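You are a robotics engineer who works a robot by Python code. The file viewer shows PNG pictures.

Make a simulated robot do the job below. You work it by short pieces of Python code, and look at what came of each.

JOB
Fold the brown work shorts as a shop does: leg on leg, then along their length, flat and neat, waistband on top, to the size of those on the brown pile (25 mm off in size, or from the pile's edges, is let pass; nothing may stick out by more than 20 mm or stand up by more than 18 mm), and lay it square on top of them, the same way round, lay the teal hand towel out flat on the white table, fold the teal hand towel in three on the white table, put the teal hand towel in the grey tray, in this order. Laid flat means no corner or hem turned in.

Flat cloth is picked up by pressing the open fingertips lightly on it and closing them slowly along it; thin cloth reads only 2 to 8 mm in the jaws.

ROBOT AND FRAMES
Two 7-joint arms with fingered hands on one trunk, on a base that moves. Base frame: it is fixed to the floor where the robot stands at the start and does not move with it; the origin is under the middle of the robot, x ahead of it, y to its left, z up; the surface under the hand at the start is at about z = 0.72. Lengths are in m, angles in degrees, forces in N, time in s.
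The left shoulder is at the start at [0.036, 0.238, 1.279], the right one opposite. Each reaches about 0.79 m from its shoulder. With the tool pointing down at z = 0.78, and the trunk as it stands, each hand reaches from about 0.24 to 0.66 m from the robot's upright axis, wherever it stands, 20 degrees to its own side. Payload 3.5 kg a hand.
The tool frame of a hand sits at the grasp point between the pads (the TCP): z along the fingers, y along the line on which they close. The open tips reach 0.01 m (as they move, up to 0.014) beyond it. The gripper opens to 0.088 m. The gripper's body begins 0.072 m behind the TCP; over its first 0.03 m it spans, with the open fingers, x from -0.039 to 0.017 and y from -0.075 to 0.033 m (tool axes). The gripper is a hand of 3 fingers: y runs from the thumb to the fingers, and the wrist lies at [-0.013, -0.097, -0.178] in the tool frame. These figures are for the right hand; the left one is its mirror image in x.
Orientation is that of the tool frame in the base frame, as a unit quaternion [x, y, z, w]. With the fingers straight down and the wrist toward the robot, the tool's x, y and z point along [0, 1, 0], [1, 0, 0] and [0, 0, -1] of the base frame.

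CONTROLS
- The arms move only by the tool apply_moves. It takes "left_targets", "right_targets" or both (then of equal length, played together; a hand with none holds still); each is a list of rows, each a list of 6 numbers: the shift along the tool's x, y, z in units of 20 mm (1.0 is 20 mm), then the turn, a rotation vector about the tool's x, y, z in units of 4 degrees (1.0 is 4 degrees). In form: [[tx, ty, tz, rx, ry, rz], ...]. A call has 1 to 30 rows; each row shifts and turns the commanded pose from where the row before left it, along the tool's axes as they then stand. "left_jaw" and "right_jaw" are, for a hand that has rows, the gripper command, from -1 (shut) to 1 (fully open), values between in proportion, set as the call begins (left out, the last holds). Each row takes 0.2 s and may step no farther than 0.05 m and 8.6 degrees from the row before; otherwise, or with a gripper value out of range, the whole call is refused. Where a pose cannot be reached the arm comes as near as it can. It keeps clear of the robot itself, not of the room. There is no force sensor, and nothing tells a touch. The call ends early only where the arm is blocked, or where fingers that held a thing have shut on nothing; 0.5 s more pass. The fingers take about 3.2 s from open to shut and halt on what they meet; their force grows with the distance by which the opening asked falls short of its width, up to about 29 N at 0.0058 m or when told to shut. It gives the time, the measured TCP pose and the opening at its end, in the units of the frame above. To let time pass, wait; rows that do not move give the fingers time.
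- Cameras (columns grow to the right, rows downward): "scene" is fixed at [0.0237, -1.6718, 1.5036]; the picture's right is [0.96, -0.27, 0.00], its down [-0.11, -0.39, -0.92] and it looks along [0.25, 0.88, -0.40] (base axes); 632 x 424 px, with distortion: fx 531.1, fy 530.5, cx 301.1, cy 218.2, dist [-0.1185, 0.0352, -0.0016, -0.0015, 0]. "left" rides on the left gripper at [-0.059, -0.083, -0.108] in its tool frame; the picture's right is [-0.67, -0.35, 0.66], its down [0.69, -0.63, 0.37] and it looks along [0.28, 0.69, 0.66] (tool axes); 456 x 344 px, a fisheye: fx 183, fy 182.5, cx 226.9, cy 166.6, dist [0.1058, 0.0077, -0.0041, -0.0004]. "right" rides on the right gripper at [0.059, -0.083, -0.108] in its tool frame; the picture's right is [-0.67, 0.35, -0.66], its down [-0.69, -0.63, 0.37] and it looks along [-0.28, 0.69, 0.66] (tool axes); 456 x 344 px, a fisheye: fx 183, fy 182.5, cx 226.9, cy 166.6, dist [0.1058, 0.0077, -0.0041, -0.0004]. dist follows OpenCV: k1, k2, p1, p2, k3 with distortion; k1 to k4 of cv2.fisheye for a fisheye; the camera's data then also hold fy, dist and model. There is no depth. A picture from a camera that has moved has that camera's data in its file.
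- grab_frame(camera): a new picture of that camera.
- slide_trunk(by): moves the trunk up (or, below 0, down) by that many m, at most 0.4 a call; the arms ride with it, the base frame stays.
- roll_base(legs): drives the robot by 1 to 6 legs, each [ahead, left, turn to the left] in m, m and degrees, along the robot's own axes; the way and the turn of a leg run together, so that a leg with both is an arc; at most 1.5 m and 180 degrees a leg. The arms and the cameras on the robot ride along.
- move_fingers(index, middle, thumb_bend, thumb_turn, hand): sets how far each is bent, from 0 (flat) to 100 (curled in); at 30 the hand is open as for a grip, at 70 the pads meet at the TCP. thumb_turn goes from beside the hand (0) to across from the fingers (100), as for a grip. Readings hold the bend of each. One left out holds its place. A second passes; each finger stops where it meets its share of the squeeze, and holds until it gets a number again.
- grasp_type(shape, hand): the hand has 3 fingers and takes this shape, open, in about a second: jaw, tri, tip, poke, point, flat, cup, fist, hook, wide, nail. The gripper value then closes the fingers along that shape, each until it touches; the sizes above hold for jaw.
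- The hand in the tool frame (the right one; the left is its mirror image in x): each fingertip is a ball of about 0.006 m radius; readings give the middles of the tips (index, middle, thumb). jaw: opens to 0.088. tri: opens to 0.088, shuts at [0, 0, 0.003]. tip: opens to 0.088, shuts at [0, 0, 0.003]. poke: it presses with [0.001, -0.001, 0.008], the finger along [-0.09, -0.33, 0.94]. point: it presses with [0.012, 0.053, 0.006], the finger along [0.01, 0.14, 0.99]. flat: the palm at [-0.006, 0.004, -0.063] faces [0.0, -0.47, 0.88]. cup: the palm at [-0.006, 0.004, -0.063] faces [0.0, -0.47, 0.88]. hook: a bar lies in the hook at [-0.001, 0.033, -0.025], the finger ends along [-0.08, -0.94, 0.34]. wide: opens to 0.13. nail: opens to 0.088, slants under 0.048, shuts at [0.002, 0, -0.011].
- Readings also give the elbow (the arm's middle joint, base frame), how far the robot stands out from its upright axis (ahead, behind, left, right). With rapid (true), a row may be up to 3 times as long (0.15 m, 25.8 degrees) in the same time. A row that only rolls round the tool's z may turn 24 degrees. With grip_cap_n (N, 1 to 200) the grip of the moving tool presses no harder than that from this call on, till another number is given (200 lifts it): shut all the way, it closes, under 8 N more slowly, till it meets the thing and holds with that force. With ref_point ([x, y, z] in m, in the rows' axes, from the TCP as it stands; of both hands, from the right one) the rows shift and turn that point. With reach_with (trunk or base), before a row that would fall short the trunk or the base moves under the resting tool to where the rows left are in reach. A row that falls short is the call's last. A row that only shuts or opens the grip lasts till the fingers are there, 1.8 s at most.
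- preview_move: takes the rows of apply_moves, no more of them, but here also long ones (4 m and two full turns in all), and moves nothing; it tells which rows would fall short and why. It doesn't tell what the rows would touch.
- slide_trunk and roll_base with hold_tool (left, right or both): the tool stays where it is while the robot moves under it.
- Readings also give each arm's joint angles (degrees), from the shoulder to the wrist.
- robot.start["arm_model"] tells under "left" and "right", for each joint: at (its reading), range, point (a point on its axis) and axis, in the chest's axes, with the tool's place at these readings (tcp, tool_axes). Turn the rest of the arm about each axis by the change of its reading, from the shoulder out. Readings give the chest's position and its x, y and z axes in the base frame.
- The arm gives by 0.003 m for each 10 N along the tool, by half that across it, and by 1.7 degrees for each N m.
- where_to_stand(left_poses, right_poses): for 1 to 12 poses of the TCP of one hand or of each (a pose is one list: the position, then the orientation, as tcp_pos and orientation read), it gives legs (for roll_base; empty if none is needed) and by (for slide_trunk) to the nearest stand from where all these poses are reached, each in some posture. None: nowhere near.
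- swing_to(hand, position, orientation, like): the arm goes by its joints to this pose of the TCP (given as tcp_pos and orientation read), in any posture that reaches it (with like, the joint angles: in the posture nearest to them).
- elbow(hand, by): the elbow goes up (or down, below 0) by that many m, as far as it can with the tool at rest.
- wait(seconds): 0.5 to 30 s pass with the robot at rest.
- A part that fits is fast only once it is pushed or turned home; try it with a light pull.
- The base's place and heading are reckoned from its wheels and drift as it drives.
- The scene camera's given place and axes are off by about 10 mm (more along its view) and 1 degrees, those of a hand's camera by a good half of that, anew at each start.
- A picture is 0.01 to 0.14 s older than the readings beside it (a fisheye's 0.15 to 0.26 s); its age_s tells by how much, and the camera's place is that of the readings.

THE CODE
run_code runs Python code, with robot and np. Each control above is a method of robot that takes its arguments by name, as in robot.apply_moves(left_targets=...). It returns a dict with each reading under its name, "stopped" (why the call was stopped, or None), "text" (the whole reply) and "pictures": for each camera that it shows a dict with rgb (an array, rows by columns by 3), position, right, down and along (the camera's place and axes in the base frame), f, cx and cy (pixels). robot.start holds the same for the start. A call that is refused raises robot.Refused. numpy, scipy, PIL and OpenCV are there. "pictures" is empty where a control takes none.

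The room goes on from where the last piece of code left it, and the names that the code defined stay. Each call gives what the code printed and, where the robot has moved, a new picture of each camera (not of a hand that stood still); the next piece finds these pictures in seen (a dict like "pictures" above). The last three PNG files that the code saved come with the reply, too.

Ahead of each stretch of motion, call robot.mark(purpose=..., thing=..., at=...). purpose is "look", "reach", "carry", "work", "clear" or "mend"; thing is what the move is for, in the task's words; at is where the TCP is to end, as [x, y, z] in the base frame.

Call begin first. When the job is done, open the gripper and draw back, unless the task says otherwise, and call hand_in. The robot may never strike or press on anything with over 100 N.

Request:
begin()

```text
The code runs in /workdir/runs/start0.
time: 0.0
left_tcp_pos: [0.5417, 0.1449, 1.1594]
left_orientation: [0.707, 0.707, 0.001, -0.001]
left_finger_gap: 0.0875
left_shape: jaw
left_bend: [30.0, 30.0, 30.0, 97.0]
left_fingertips: [[-0.0056, 0.049, 0.0019], [0.0087, 0.0502, 0.0032], [-0.0001, -0.0503, 0.0017]]
left_joint angles: [54.6, 17.8, -10.5, 101.2, 76.1, -146.0, 86.7]
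left_elbow: [0.293, 0.281, 1.126]
right_tcp_pos: [0.473, -0.3011, 1.1925]
right_orientation: [0.707, 0.707, 0.0, -0.001]
right_finger_gap: 0.0876
right_shape: jaw
right_bend: [30.0, 30.0, 30.0, 97.0]
right_fingertips: [[0.0047, 0.049, 0.0021], [-0.0085, 0.0507, 0.0029], [-0.0003, -0.0497, 0.0009]]
right_joint angles: [66.2, 85.7, -47.2, 117.3, -131.6, 87.8, -154.7]
right_elbow: [0.167, -0.507, 1.326]
trunk travel left (down, up): [-0.347, 0.108]
robot x, y, heading: [-0.0012, 0.0014, 0.1]
stands out: [0.61, 0.23, 0.34, 0.58]
chest position: [-0.0171, -0.0012, 1.2722]
chest axes: [[0.9994, 0.0, -0.0347], [0.0, 1.0, 0.0009], [0.0347, -0.0009, 0.9994]]
at 0 s; pictures: scene, right, left
```

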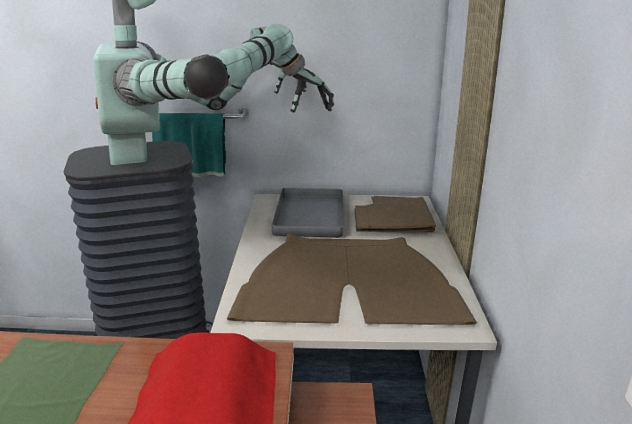

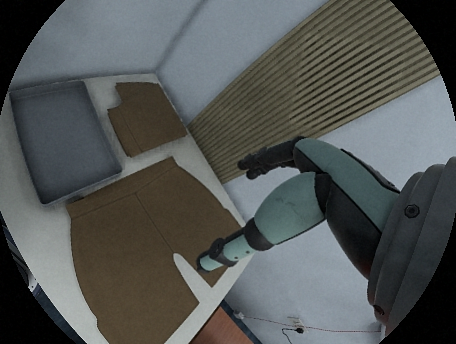

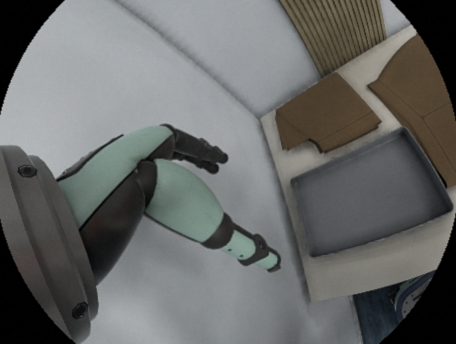

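```python
import numpy as np, cv2, json
from PIL import Image
s=robot.start
for k,v in s.items():
    if k not in('pictures','text'):
        print(k, v if k!='arm_model' else json.dumps(v,default=str))
for c,p in s['pictures'].items():
    print(c,{k:(v if k!='rgb' else v.shape) for k,v in p.items()})
    im=Image.fromarray(p['rgb']); im.resize((im.width*3,im.height*3),Image.LANCZOS).save(f'start_{c}.png')
```

```text
stopped None
time 0.0
left_tcp_pos [0.5417, 0.1449, 1.1594]
left_orientation [0.707, 0.707, 0.001, -0.001]
left_finger_gap 0.0875
left_shape jaw
left_bend [30.0, 30.0, 30.0, 97.0]
left_fingertips [[-0.0056, 0.049, 0.0019], [0.0087, 0.0502, 0.0032], [-0.0001, -0.0503, 0.0017]]
left_joint angles [54.6, 17.8, -10.5, 101.2, 76.1, -146.0, 86.7]
left_elbow [0.293, 0.281, 1.126]
right_tcp_pos [0.473, -0.3011, 1.1925]
right_orientation [0.707, 0.707, 0.0, -0.001]
right_finger_gap 0.0876
right_shape jaw
right_bend [30.0, 30.0, 30.0, 97.0]
right_fingertips [[0.0047, 0.049, 0.0021], [-0.0085, 0.0507, 0.0029], [-0.0003, -0.0497, 0.0009]]
right_joint angles [66.2, 85.7, -47.2, 117.3, -131.6, 87.8, -154.7]
right_elbow [0.167, -0.507, 1.326]
trunk travel left (down, up) [-0.347, 0.108]
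robot x, y, heading [-0.0012, 0.0014, 0.1]
stands out [0.61, 0.23, 0.34, 0.58]
chest position [-0.0171, -0.0012, 1.2722]
chest axes [[0.9994, 0.0, -0.0347], [0.0, 1.0, 0.0009], [0.0347, -0.0009, 0.9994]]
arm_model {"left": {"at": [54.56, 17.85, -10.51, 101.23, 76.1, -145.99, 86.67], "range": [[-66.0, 170.0], [-23.0, 147.0], [-147.0, 147.0], [2.0, 144.0], [-164.0, 164.0], [-164.0, 164.0], [-172.0, 172.0]], "point": [[0.0368, 0.1742, 0.001], [0.053, 0.2391, 0.0089], [0.1267, 0.2555, -0.0406], [0.3152, 0.282, -0.1357], [0.3782, 0.2448, -0.0736], [0.456, 0.1598, 0.0829], [0.4907, 0.1598, 0.0403]], "axis": [[0.0007, -0.9556, -0.2947], [0.578, -0.2401, 0.7799], [-0.816, -0.1819, 0.5487], [-0.0955, -0.8938, -0.4382], [-0.4003, 0.4375, -0.8052], [-0.9862, -0.0499, -0.158], [-0.6315, 0.0005, 0.7754]], "slides": [false, false, false, false, false, false, false], "tcp": [0.5595, 0.147, -0.0911], "tool_axes": [[0.0004, 1.0, -0.0003], [0.9993, -0.0004, 0.0377], [0.0376, -0.0003, -0.9993]]}, "right": {"at": [66.22, 85.69, -47.16, 117.3, -131.58, 87.82, -154.67], "range": [[-66.0, 170.0], [-23.0, 147.0], [-147.0, 147.0], [2.0, 144.0], [-164.0, 164.0], [-164.0, 164.0], [-172.0, 172.0]], "point": [[0.0368, -0.1719, 0.0013], [0.055, -0.2357, 0.0127], [0.0853, -0.32, 0.025], [0.1818, -0.5061, 0.0609], [0.2613, -0.4569, 0.0827], [0.3865, -0.3117, 0.1145], [0.4211, -0.3117, 0.0718]], "axis": [[-0.0008, -0.9551, 0.2964], [-0.401, -0.2712, -0.875], [0.3351, -0.9324, 0.1355], [-0.2857, 0.0365, 0.9576], [0.6441, 0.7472, 0.1637], [0.0267, 0.7826, -0.622], [0.6297, 0.0002, -0.7768]], "slides": [false, false, false, false, false, false, false], "tcp": [0.4896, -0.299, -0.0598], "tool_axes": [[-0.0006, 1.0, -0.0002], [0.9994, 0.0006, 0.0354], [0.0354, -0.0002, -0.9994]]}}
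scene {'position': array([ 0.0237, -1.6718,  1.5036]), 'right': array([ 0.9616, -0.2743,  0.    ]), 'down': array([-0.1101, -0.3861, -0.9158]), 'along': array([ 0.2512,  0.8807, -0.4015]), 'f': 531.1, 'cx': 301.1, 'cy': 218.2, 'fy': 530.5, 'dist': array([-0.1185,  0.0352, -0.0016, -0.0015,  0.    ]), 'model': 'radial', 'age_s': 0.1, 'rgb': (424, 632, 3)}
right {'position': array([ 0.3894, -0.242 ,  1.3   ]), 'right': array([ 0.3496, -0.6708,  0.654 ]), 'down': array([-0.6305, -0.6848, -0.3653]), 'along': array([ 0.693 , -0.2846, -0.6624]), 'f': 183.0, 'cx': 226.9, 'cy': 166.6, 'fy': 182.5, 'dist': array([ 0.1058,  0.0077, -0.0041, -0.0004]), 'model': 'fisheye', 'age_s': 0.189, 'rgb': (344, 456, 3)}
left {'position': array([0.4593, 0.0853, 1.2672]), 'right': array([-0.3493, -0.6686, -0.6565]), 'down': array([-0.6283,  0.6869, -0.3653]), 'along': array([ 0.6952,  0.2849, -0.66  ]), 'f': 183.0, 'cx': 226.9, 'cy': 166.6, 'fy': 182.5, 'dist': array([ 0.1058,  0.0077, -0.0041, -0.0004]), 'model': 'fisheye', 'age_s': 0.23, 'rgb': (344, 456, 3)}
at 0 s; pictures: start_scene.png, start_right.png, start_left.png
```

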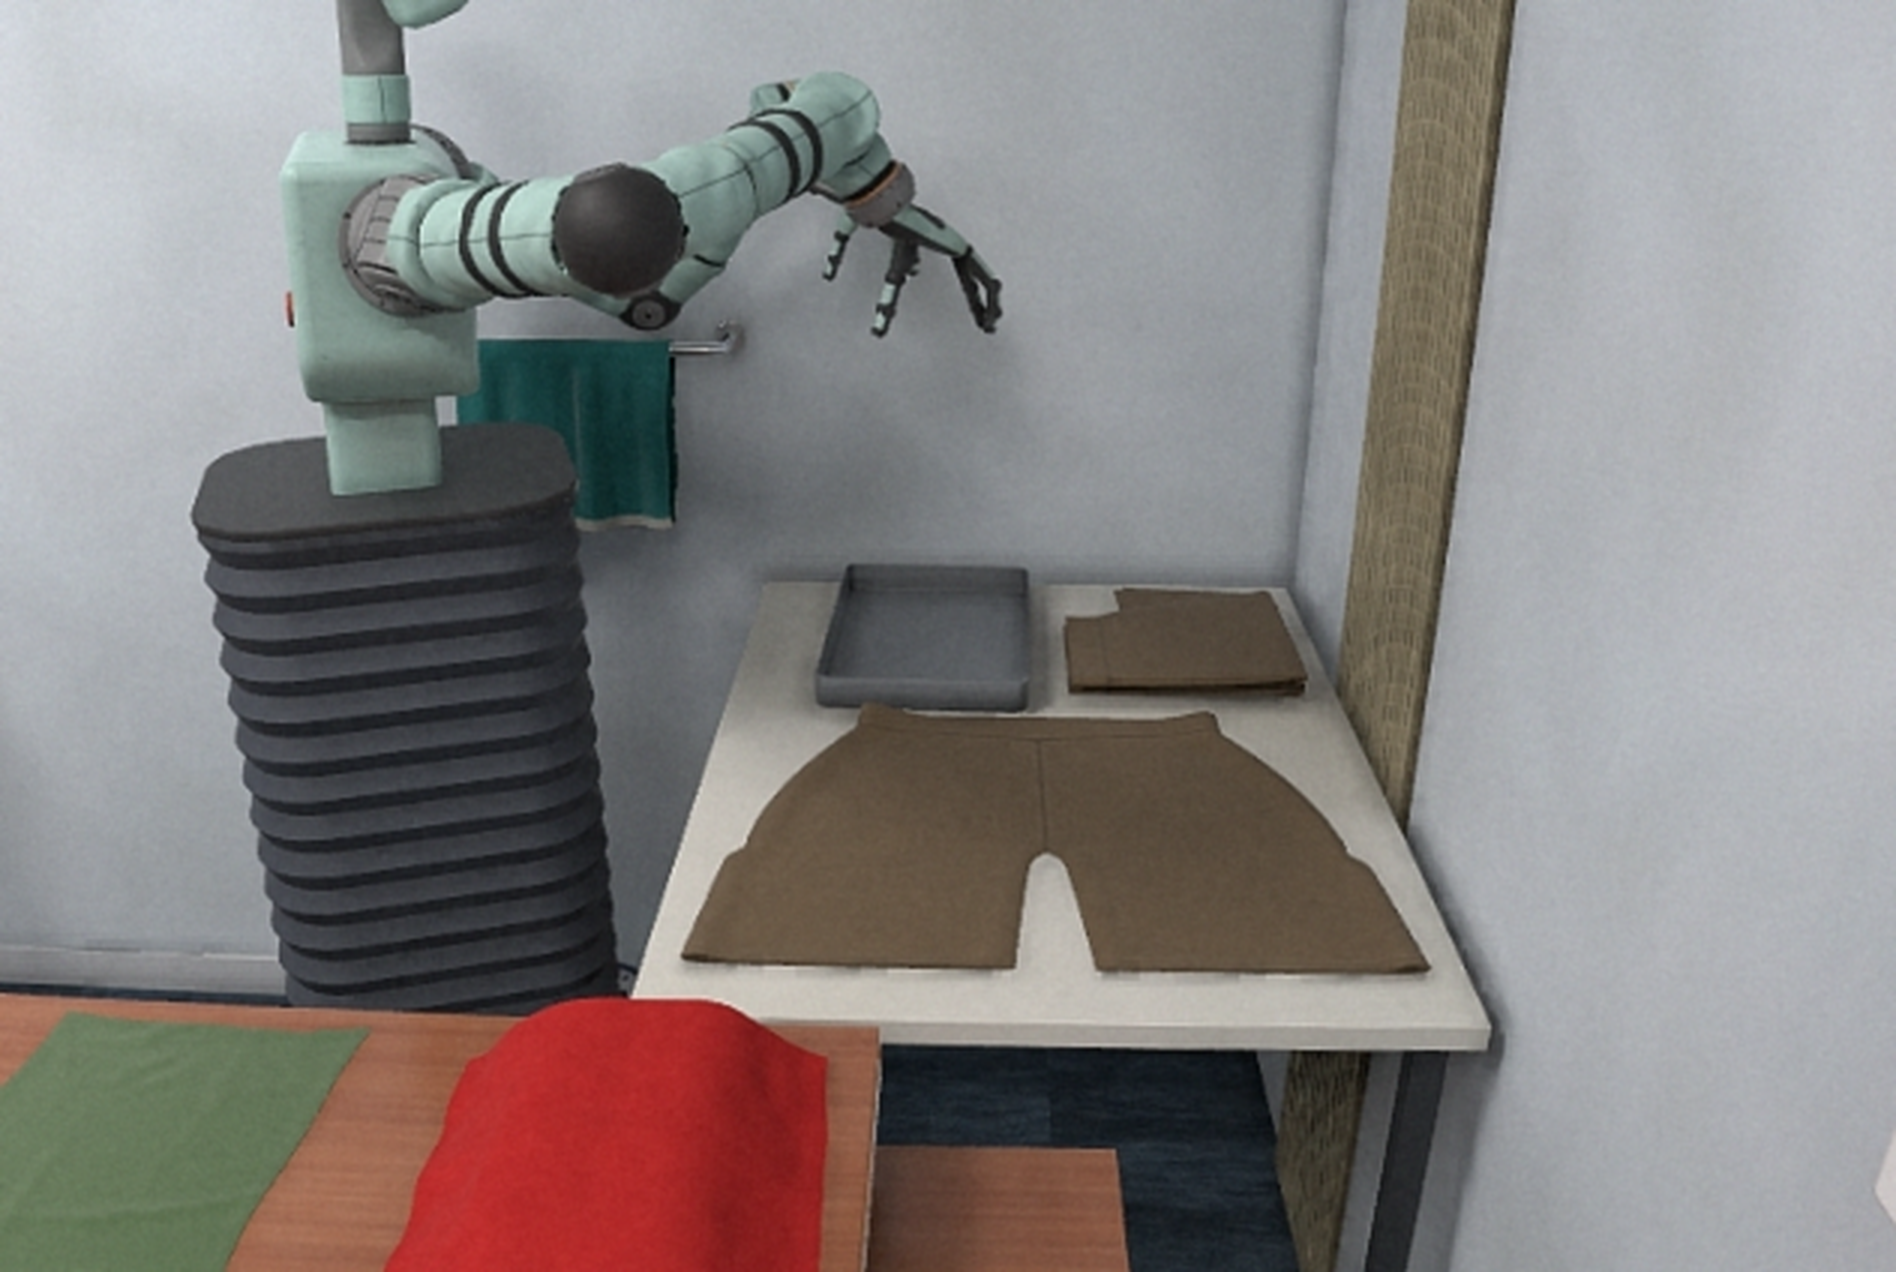

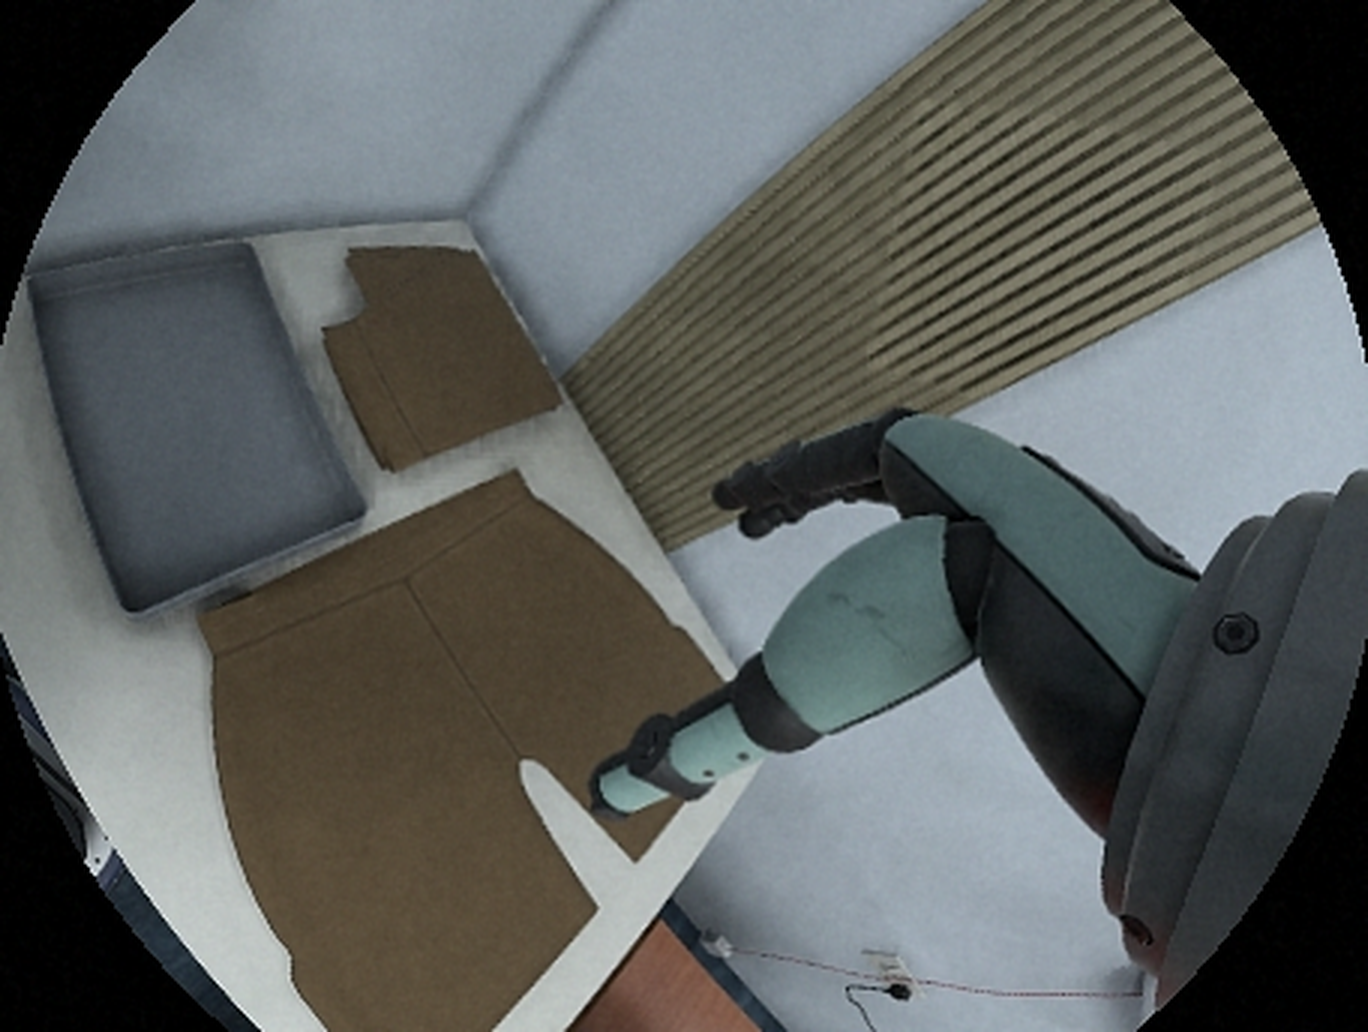

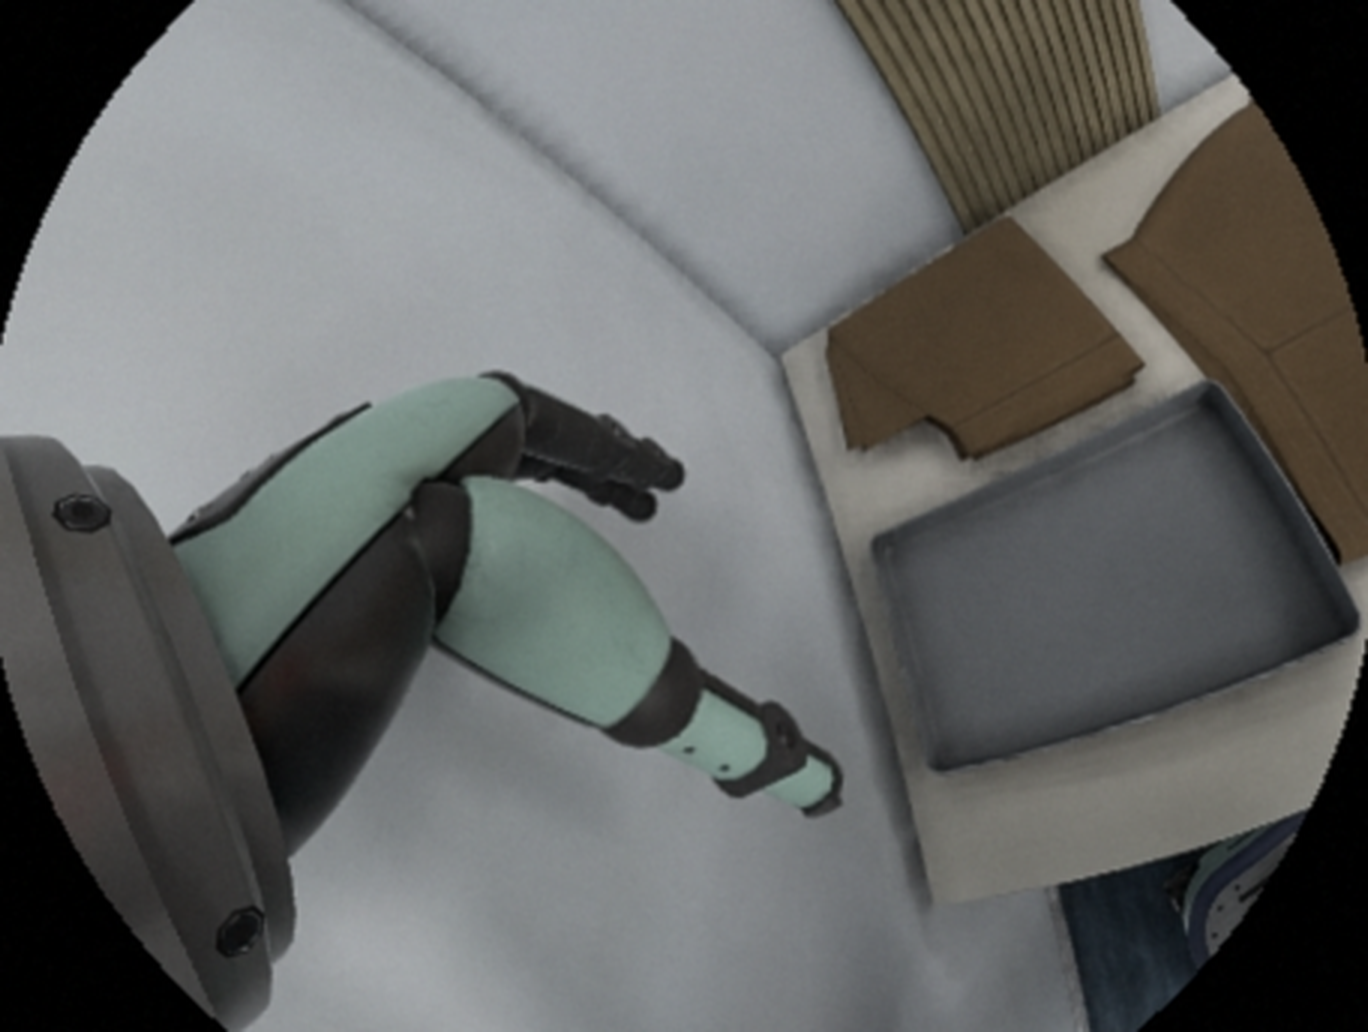

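```python
from scipy.spatial.transform import Rotation as Rot, Slerp
from PIL import ImageDraw
np.set_printoptions(precision=4,suppress=True,linewidth=160)
def camR(p): return np.array([p['right'],p['down'],p['along']],float)
def proj(p,P):
    P=np.asarray(P,float); sh=P.shape[:-1]
    X=(P.reshape(-1,3)-p['position'])@camR(p).T
    d=np.array(p['dist'],float)
    if p['model']=='fisheye':
        r=np.hypot(X[:,0],X[:,1])+1e-12; th=np.arctan2(r,X[:,2])
        td=th*(1+d[0]*th**2+d[1]*th**4+d[2]*th**6+d[3]*th**8)
        u=p['f']*td*X[:,0]/r+p['cx']; v=p['fy']*td*X[:,1]/r+p['cy']
        bad=th>1.45
    else:
        x=X[:,0]/X[:,2]; y=X[:,1]/X[:,2]; r2=x*x+y*y
        k=1+d[0]*r2+d[1]*r2**2+d[4]*r2**3
        xd=x*k+2*d[2]*x*y+d[3]*(r2+2*x*x); yd=y*k+d[2]*(r2+2*y*y)+2*d[3]*x*y
        u=p['f']*xd+p['cx']; v=p['fy']*yd+p['cy']; bad=(X[:,2]<=0)|(r2>1.2)
    u=np.where(bad,-1e3,u); v=np.where(bad,-1e3,v)
    return np.stack([u,v],-1).reshape(*sh,2)
def ray(p,uv):
    uv=np.asarray(uv,float).reshape(-1,2); d=np.array(p['dist'],float)
    x=(uv[:,0]-p['cx'])/p['f']; y=(uv[:,1]-p['cy'])/p['fy']
    if p['model']=='fisheye':
        td=np.hypot(x,y)+1e-12; th=td.copy()
        for i in range(30):
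            f=th*(1+d[0]*th**2+d[1]*th**4+d[2]*th**6+d[3]*th**8)-td
            df=1+3*d[0]*th**2+5*d[1]*th**4+7*d[2]*th**6+9*d[3]*th**8
            th-=f/df
        D=np.stack([np.sin(th)*x/td,np.sin(th)*y/td,np.cos(th)],-1)
    else:
        K=np.array([[p['f'],0,p['cx']],[0,p['fy'],p['cy']],[0,0,1]])
        n=cv2.undistortPointsIter(uv.reshape(-1,1,2),K,d,None,None,(3,50,1e-9)).reshape(-1,2)
        D=np.c_[n,np.ones(len(n))]; D/=np.linalg.norm(D,axis=1)[:,None]
    return D@camR(p)
def onz(p,uv,z):
    D=ray(p,uv); t=(z-p['position'][2])/D[:,2]
    return p['position']+D*t[:,None]
def tri(obs):
    A=np.zeros((3,3));b=np.zeros(3)
    for p,uv in obs:
        d=ray(p,uv)[0]; M=np.eye(3)-np.outer(d,d); A+=M; b+=M@p['position']
    X=np.linalg.solve(A,b)
    return X,[np.round(proj(p,X)-uv,1) for p,uv in obs]
def ortho(p,z,xr=(0.1,1.2),yr=(-0.8,0.7),res=0.001,grid=0.1,name=None,gain=1.3,marks=None):
    # picture: up = +x, left = +y
    xs=np.arange(xr[1],xr[0],-res); ys=np.arange(yr[1],yr[0],-res)
    X,Y=np.meshgrid(xs,ys,indexing='ij')
    uv=proj(p,np.stack([X,Y,np.full_like(X,z)],-1)).astype(np.float32)
    im=cv2.remap(p['rgb'],uv[...,0],uv[...,1],cv2.INTER_CUBIC)
    im=np.clip(im.astype(float)*gain,0,255).astype(np.uint8)
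    I=Image.fromarray(im)
    if grid:
        d=ImageDraw.Draw(I,'RGBA')
        for x in np.arange(np.ceil(xr[0]/grid)*grid,xr[1],grid):
            r=(xr[1]-x)/res; d.line([(0,r),(I.width,r)],fill=(0,255,255,70)); d.text((2,r+1),f'{x:.2f}',fill=(255,255,0,255))
        for y in np.arange(np.ceil(yr[0]/grid)*grid,yr[1],grid):
            c=(yr[1]-y)/res; d.line([(c,0),(c,I.height)],fill=(0,255,255,70)); d.text((c+2,2),f'{y:.2f}',fill=(255,255,0,255))
    if marks is not None:
        d=ImageDraw.Draw(I,'RGBA')
        for m in marks:
            m=np.array(m,float).reshape(-1,len(m[0]) if np.ndim(m)>1 else len(m))
            pts=[((yr[1]-q[1])/res,(xr[1]-q[0])/res) for q in m]
            if len(pts)>1: d.line(pts,fill=(255,0,0,200))
            else:
                c,r=pts[0]; d.ellipse([c-3,r-3,c+3,r+3],outline=(255,0,0,255))
    if name: I.save(name)
    return I
S0=robot.start['pictures']
for c in S0: ortho(S0[c],0.72,name=f'o_{c}.png')
```

```text
at 0 s; pictures: o_scene.png, o_right.png, o_left.png
```

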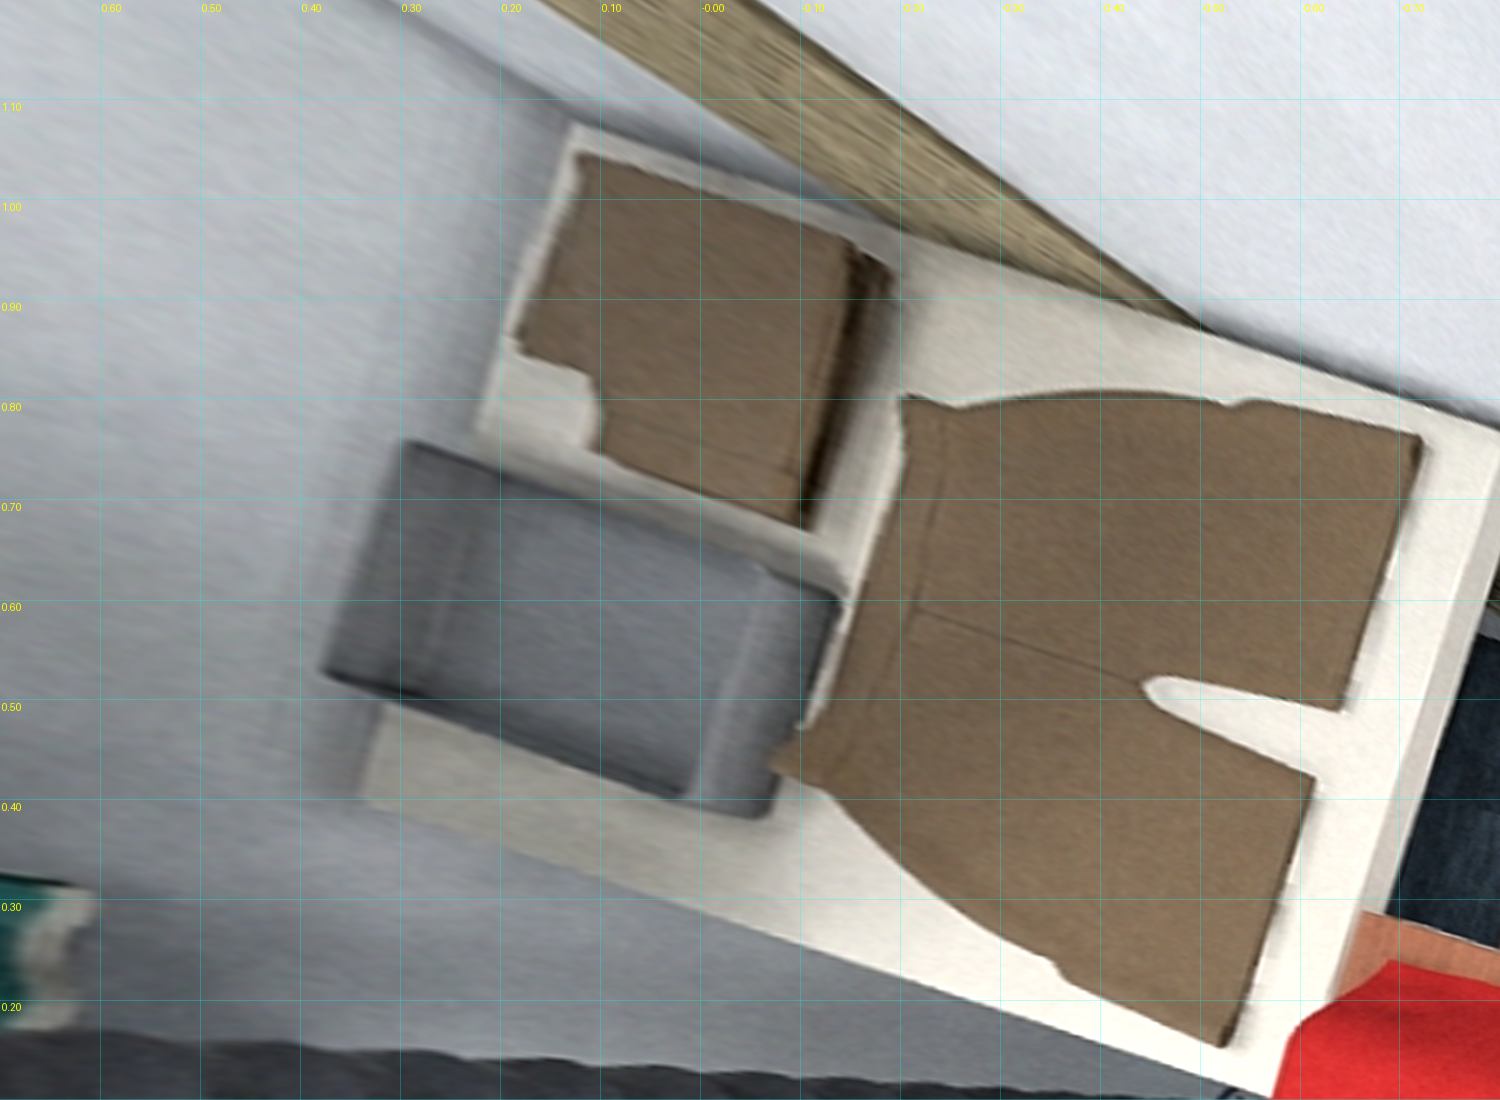

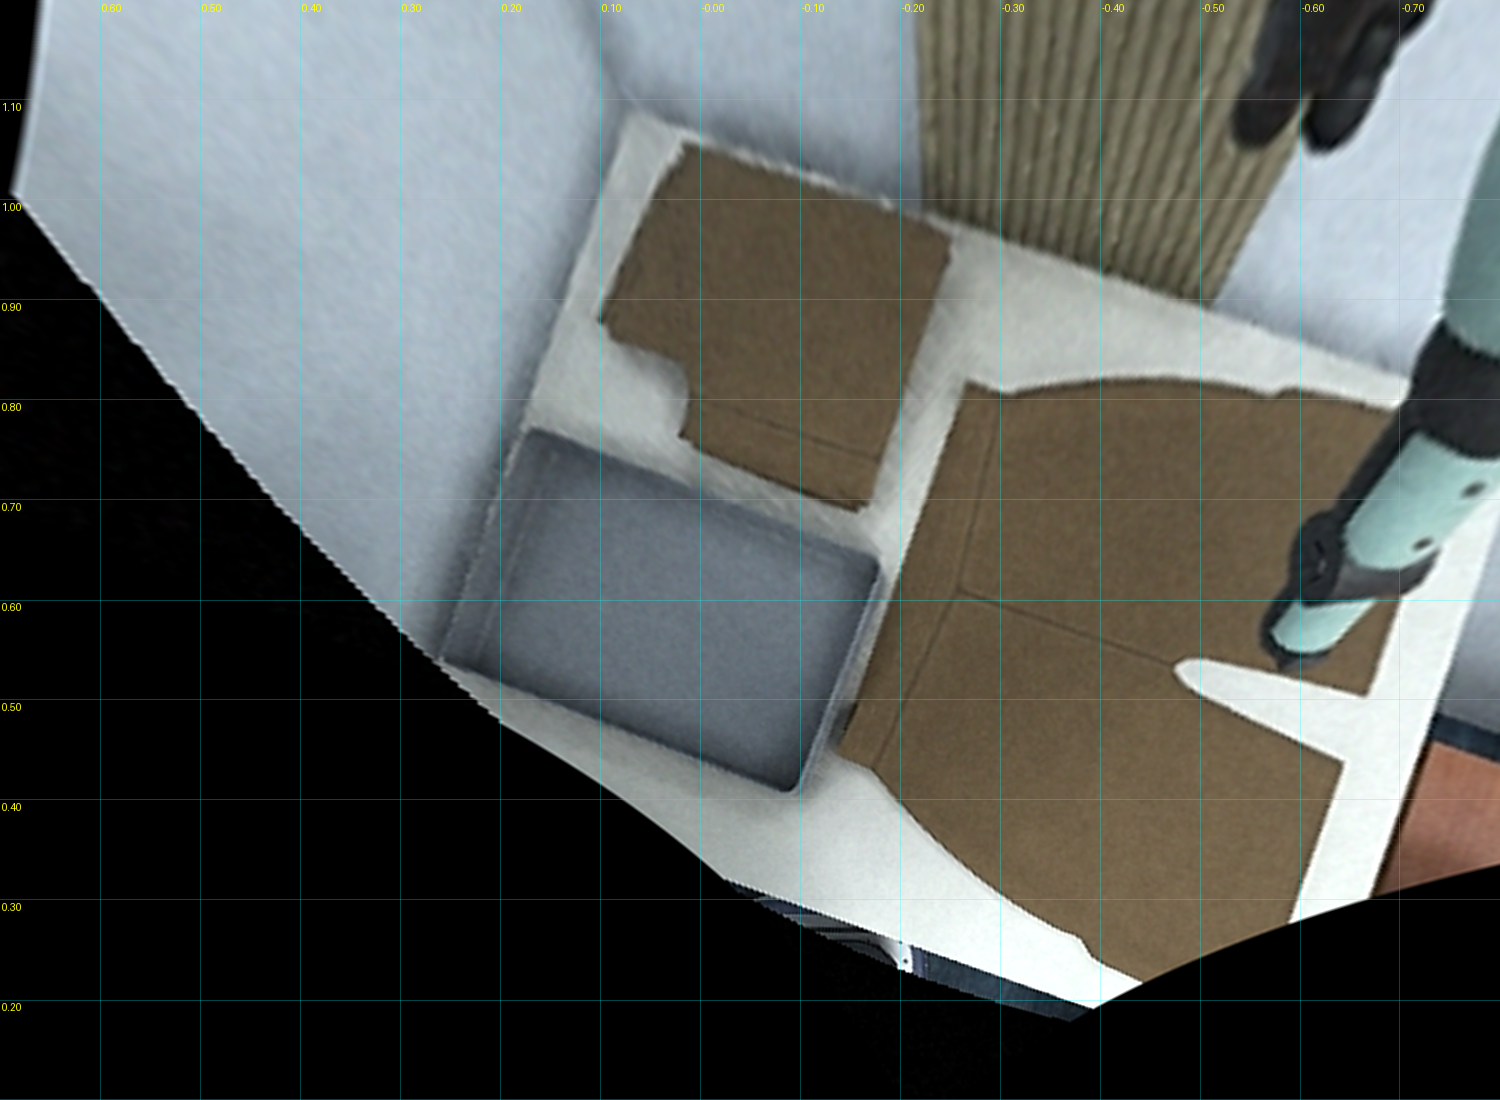

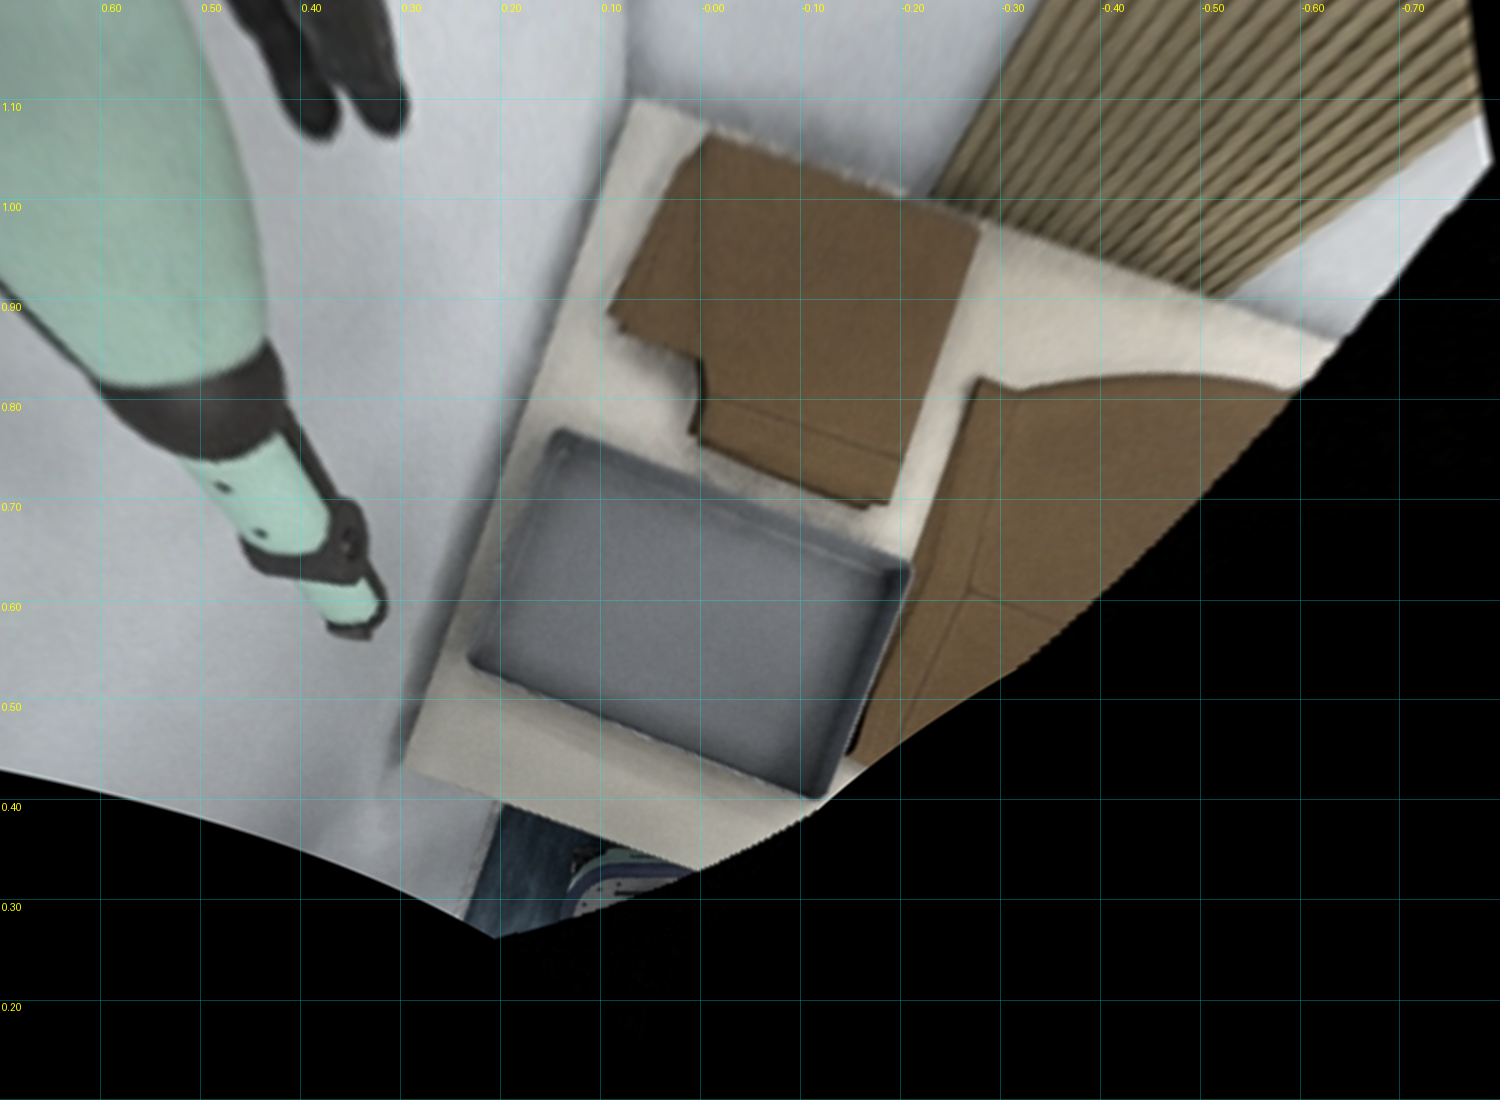

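```python
def grab(c,n=8):
    acc=None
    for i in range(n):
        r=robot.grab_frame(camera=c); p=r['pictures'][c]
        acc=p['rgb'].astype(float) if acc is None else acc+p['rgb']
    q=dict(p); q['rgb']=np.clip(acc/n+0.5,0,255).astype(np.uint8); q['t']=r.get('time')
    return q
def crop(p,box,k,name,gain=1.3,pts=None,tick=10):
    x0,y0,x1,y1=box
    im=np.clip(p['rgb'][y0:y1,x0:x1].astype(float)*gain,0,255).astype(np.uint8)
    I=Image.fromarray(im).resize(((x1-x0)*k,(y1-y0)*k),Image.BICUBIC)
    d=ImageDraw.Draw(I,'RGBA')
    for x in range(-(-x0//tick)*tick,x1,tick):
        c=(x-x0+.5)*k; d.line([(c,0),(c,6)],fill=(255,255,0,255)); d.text((c+1,6),str(x),fill=(255,255,0,255))
    for y in range(-(-y0//tick)*tick,y1,tick):
        c=(y-y0+.5)*k; d.line([(0,c),(6,c)],fill=(255,255,0,255)); d.text((7,c-5),str(y),fill=(255,255,0,255))
    if pts is not None:
        for q in np.asarray(pts).reshape(-1,2):
            c=(q[0]-x0+.5)*k; r=(q[1]-y0+.5)*k; d.ellipse([c-3,r-3,c+3,r+3],outline=(255,0,0,255))
    I.save(name); return I
A0={c:grab(c,12) for c in('scene','left','right')}
print([A0[c]['t'] for c in A0])
crop(A0['scene'],(240,175,460,275),8,'a.png')
crop(A0['right'],(0,60,200,230),8,'b.png',1.6)
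crop(A0['left'],(250,10,456,210),7,'c.png',1.6)
```

```text
[None, None, None]
at 0 s; pictures: a.png, b.png, c.png
```

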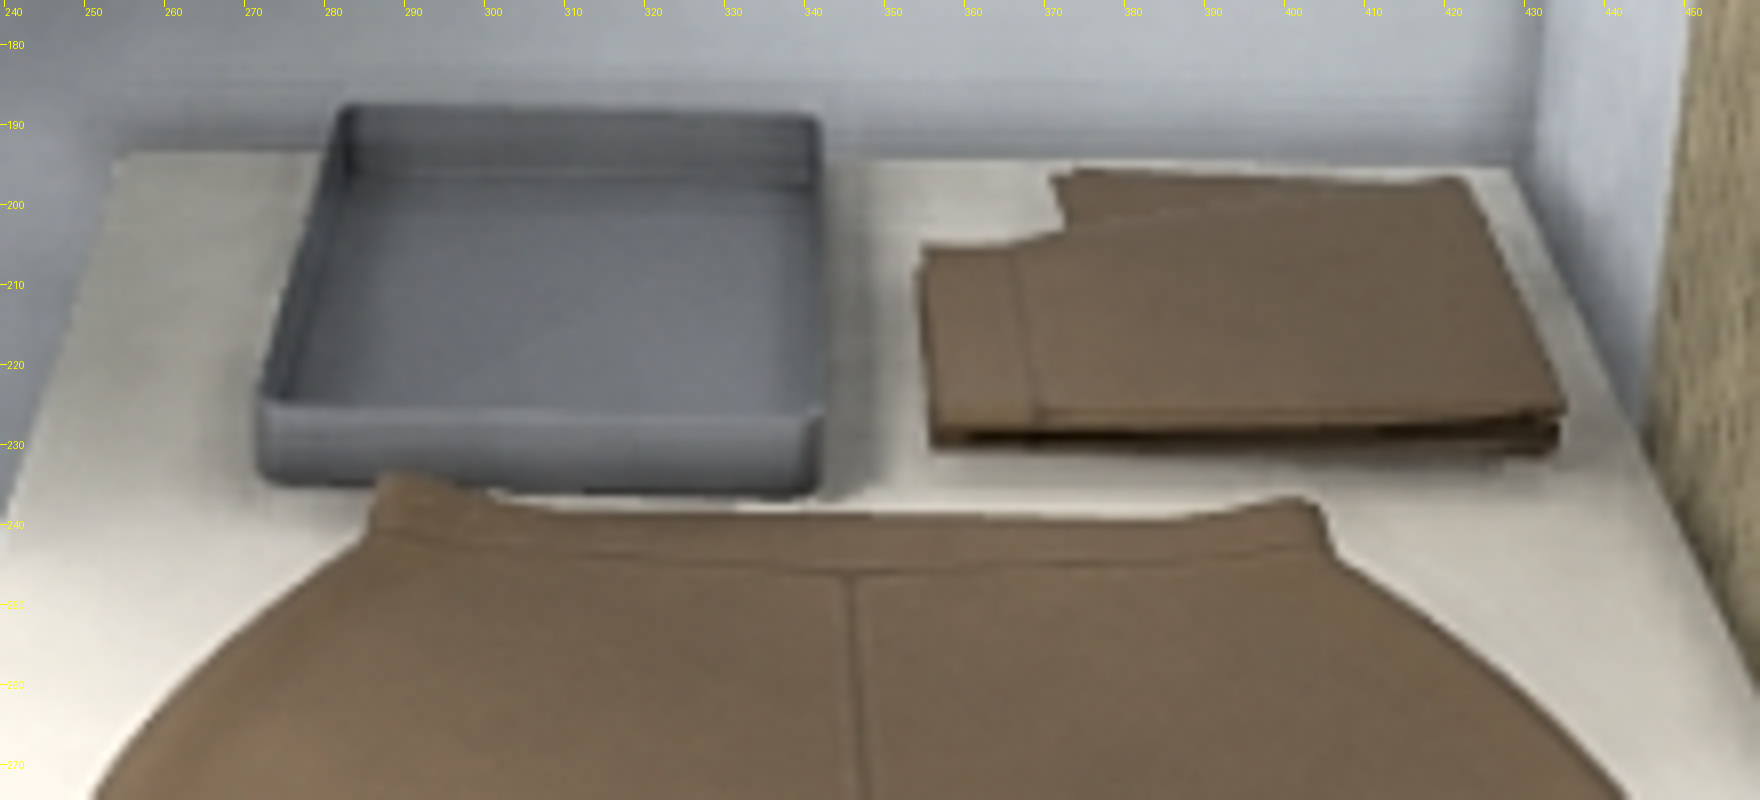

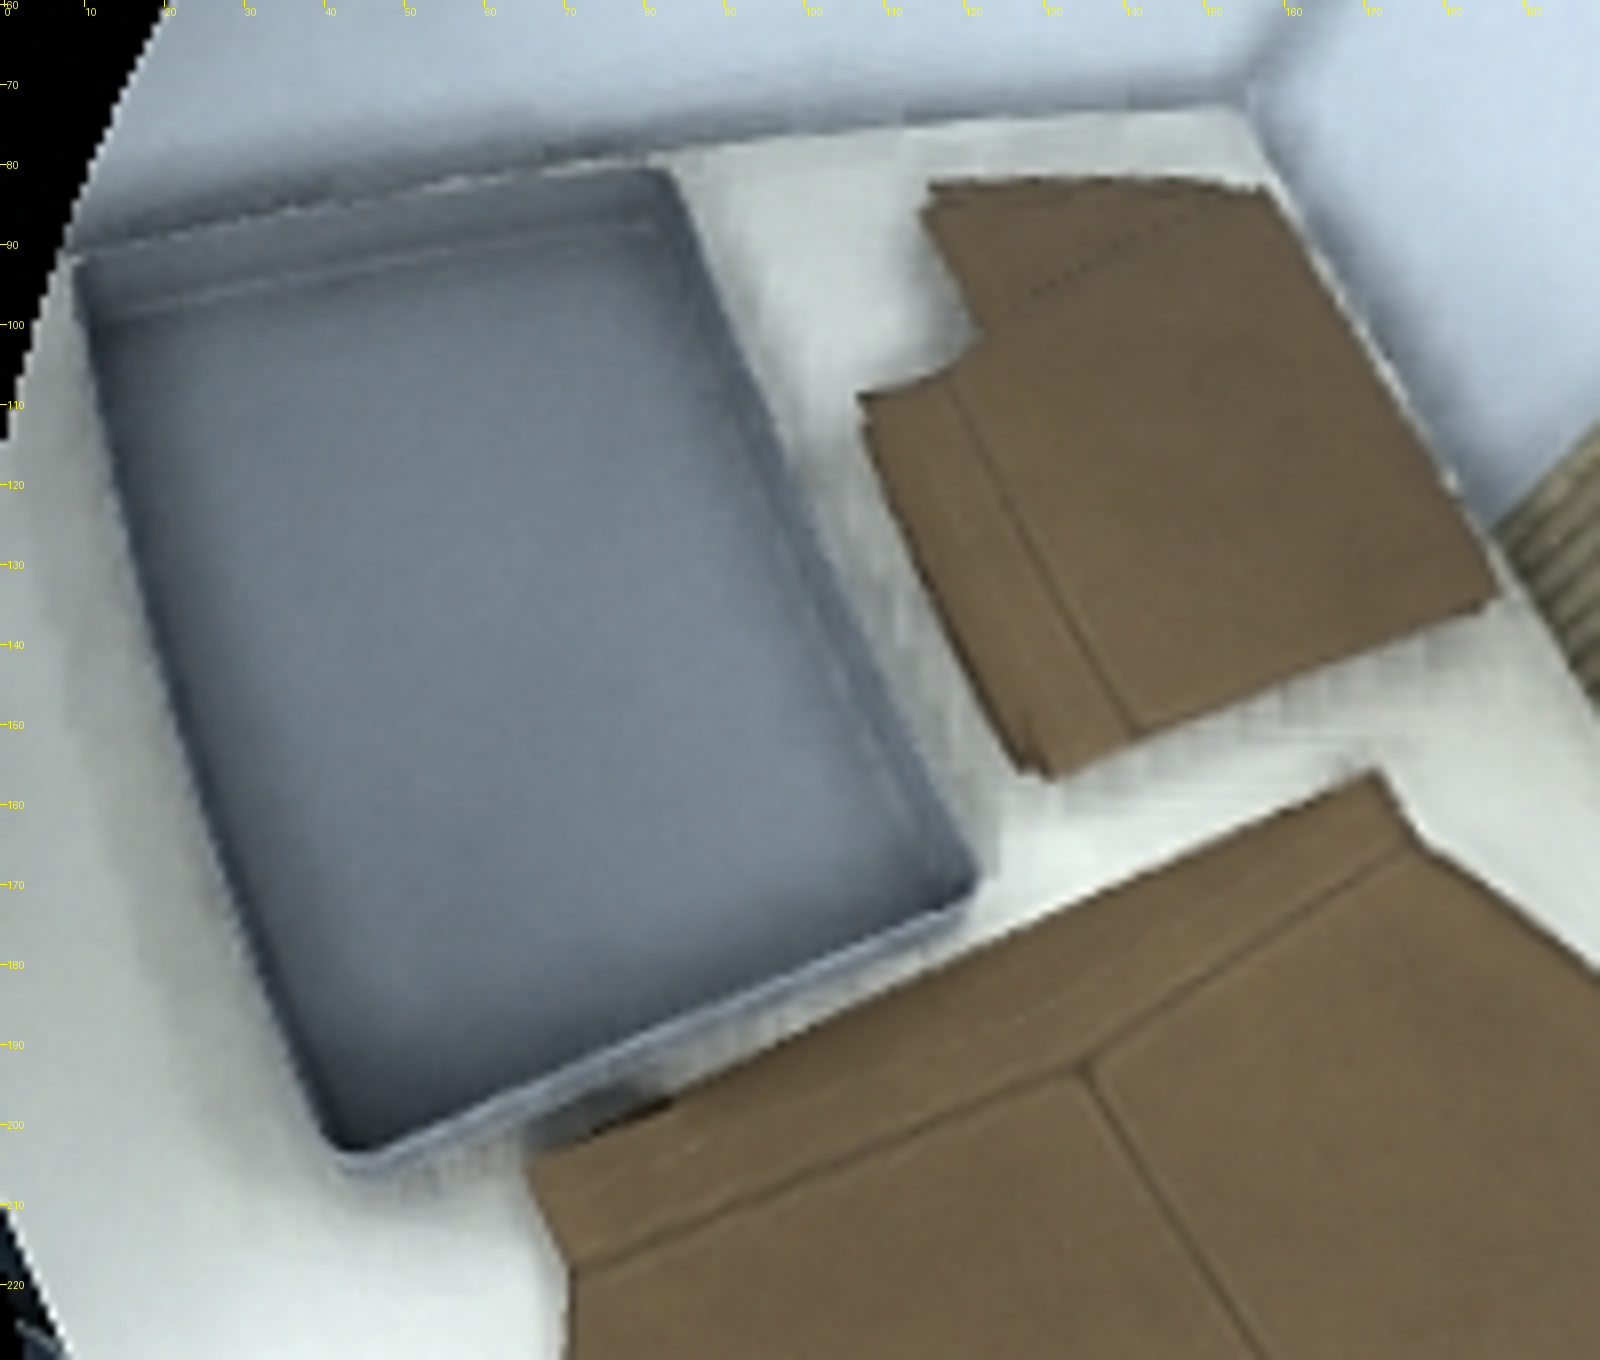

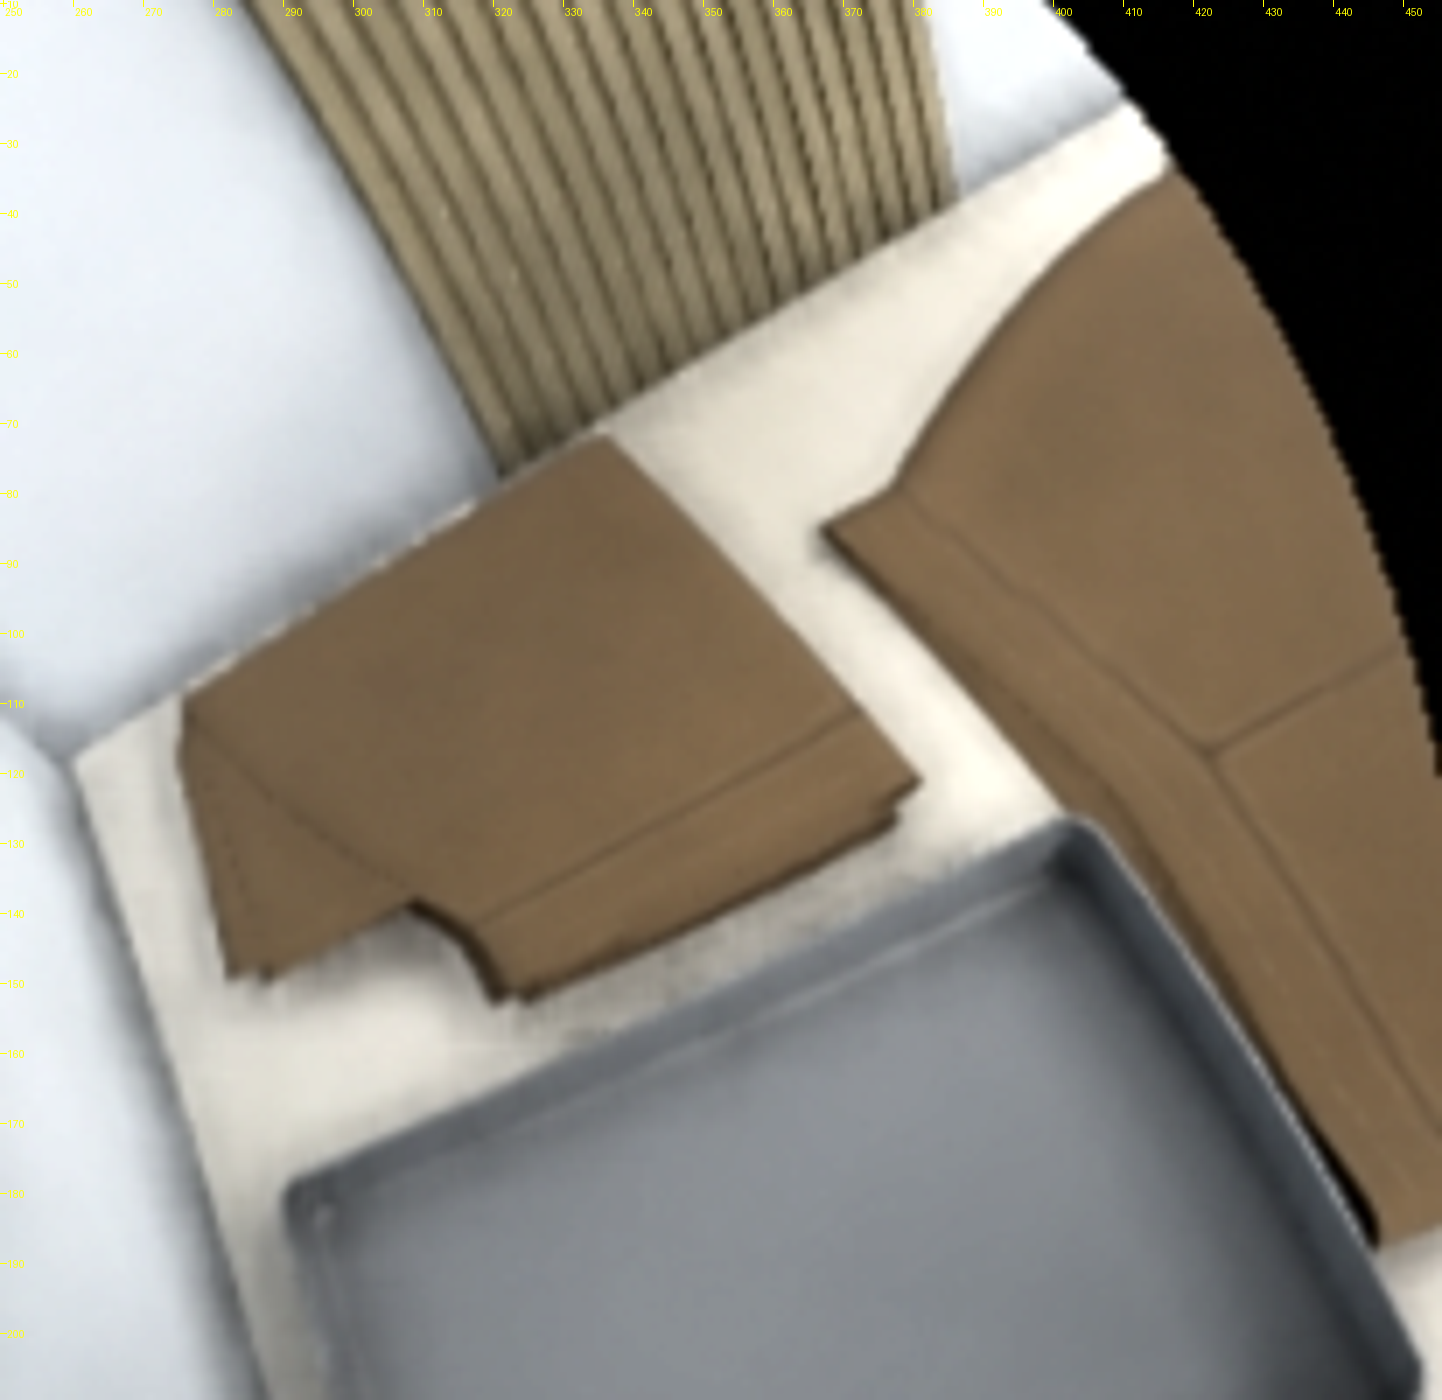

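```python
crop(A0['scene'],(200,260,510,360),6,'a.png',1.2)
crop(A0['right'],(20,190,280,344),7,'b.png',1.6)
crop(A0['left'],(270,160,456,320),8,'c.png',1.5)
```

```text
at 0 s; pictures: a.png, b.png, c.png
```

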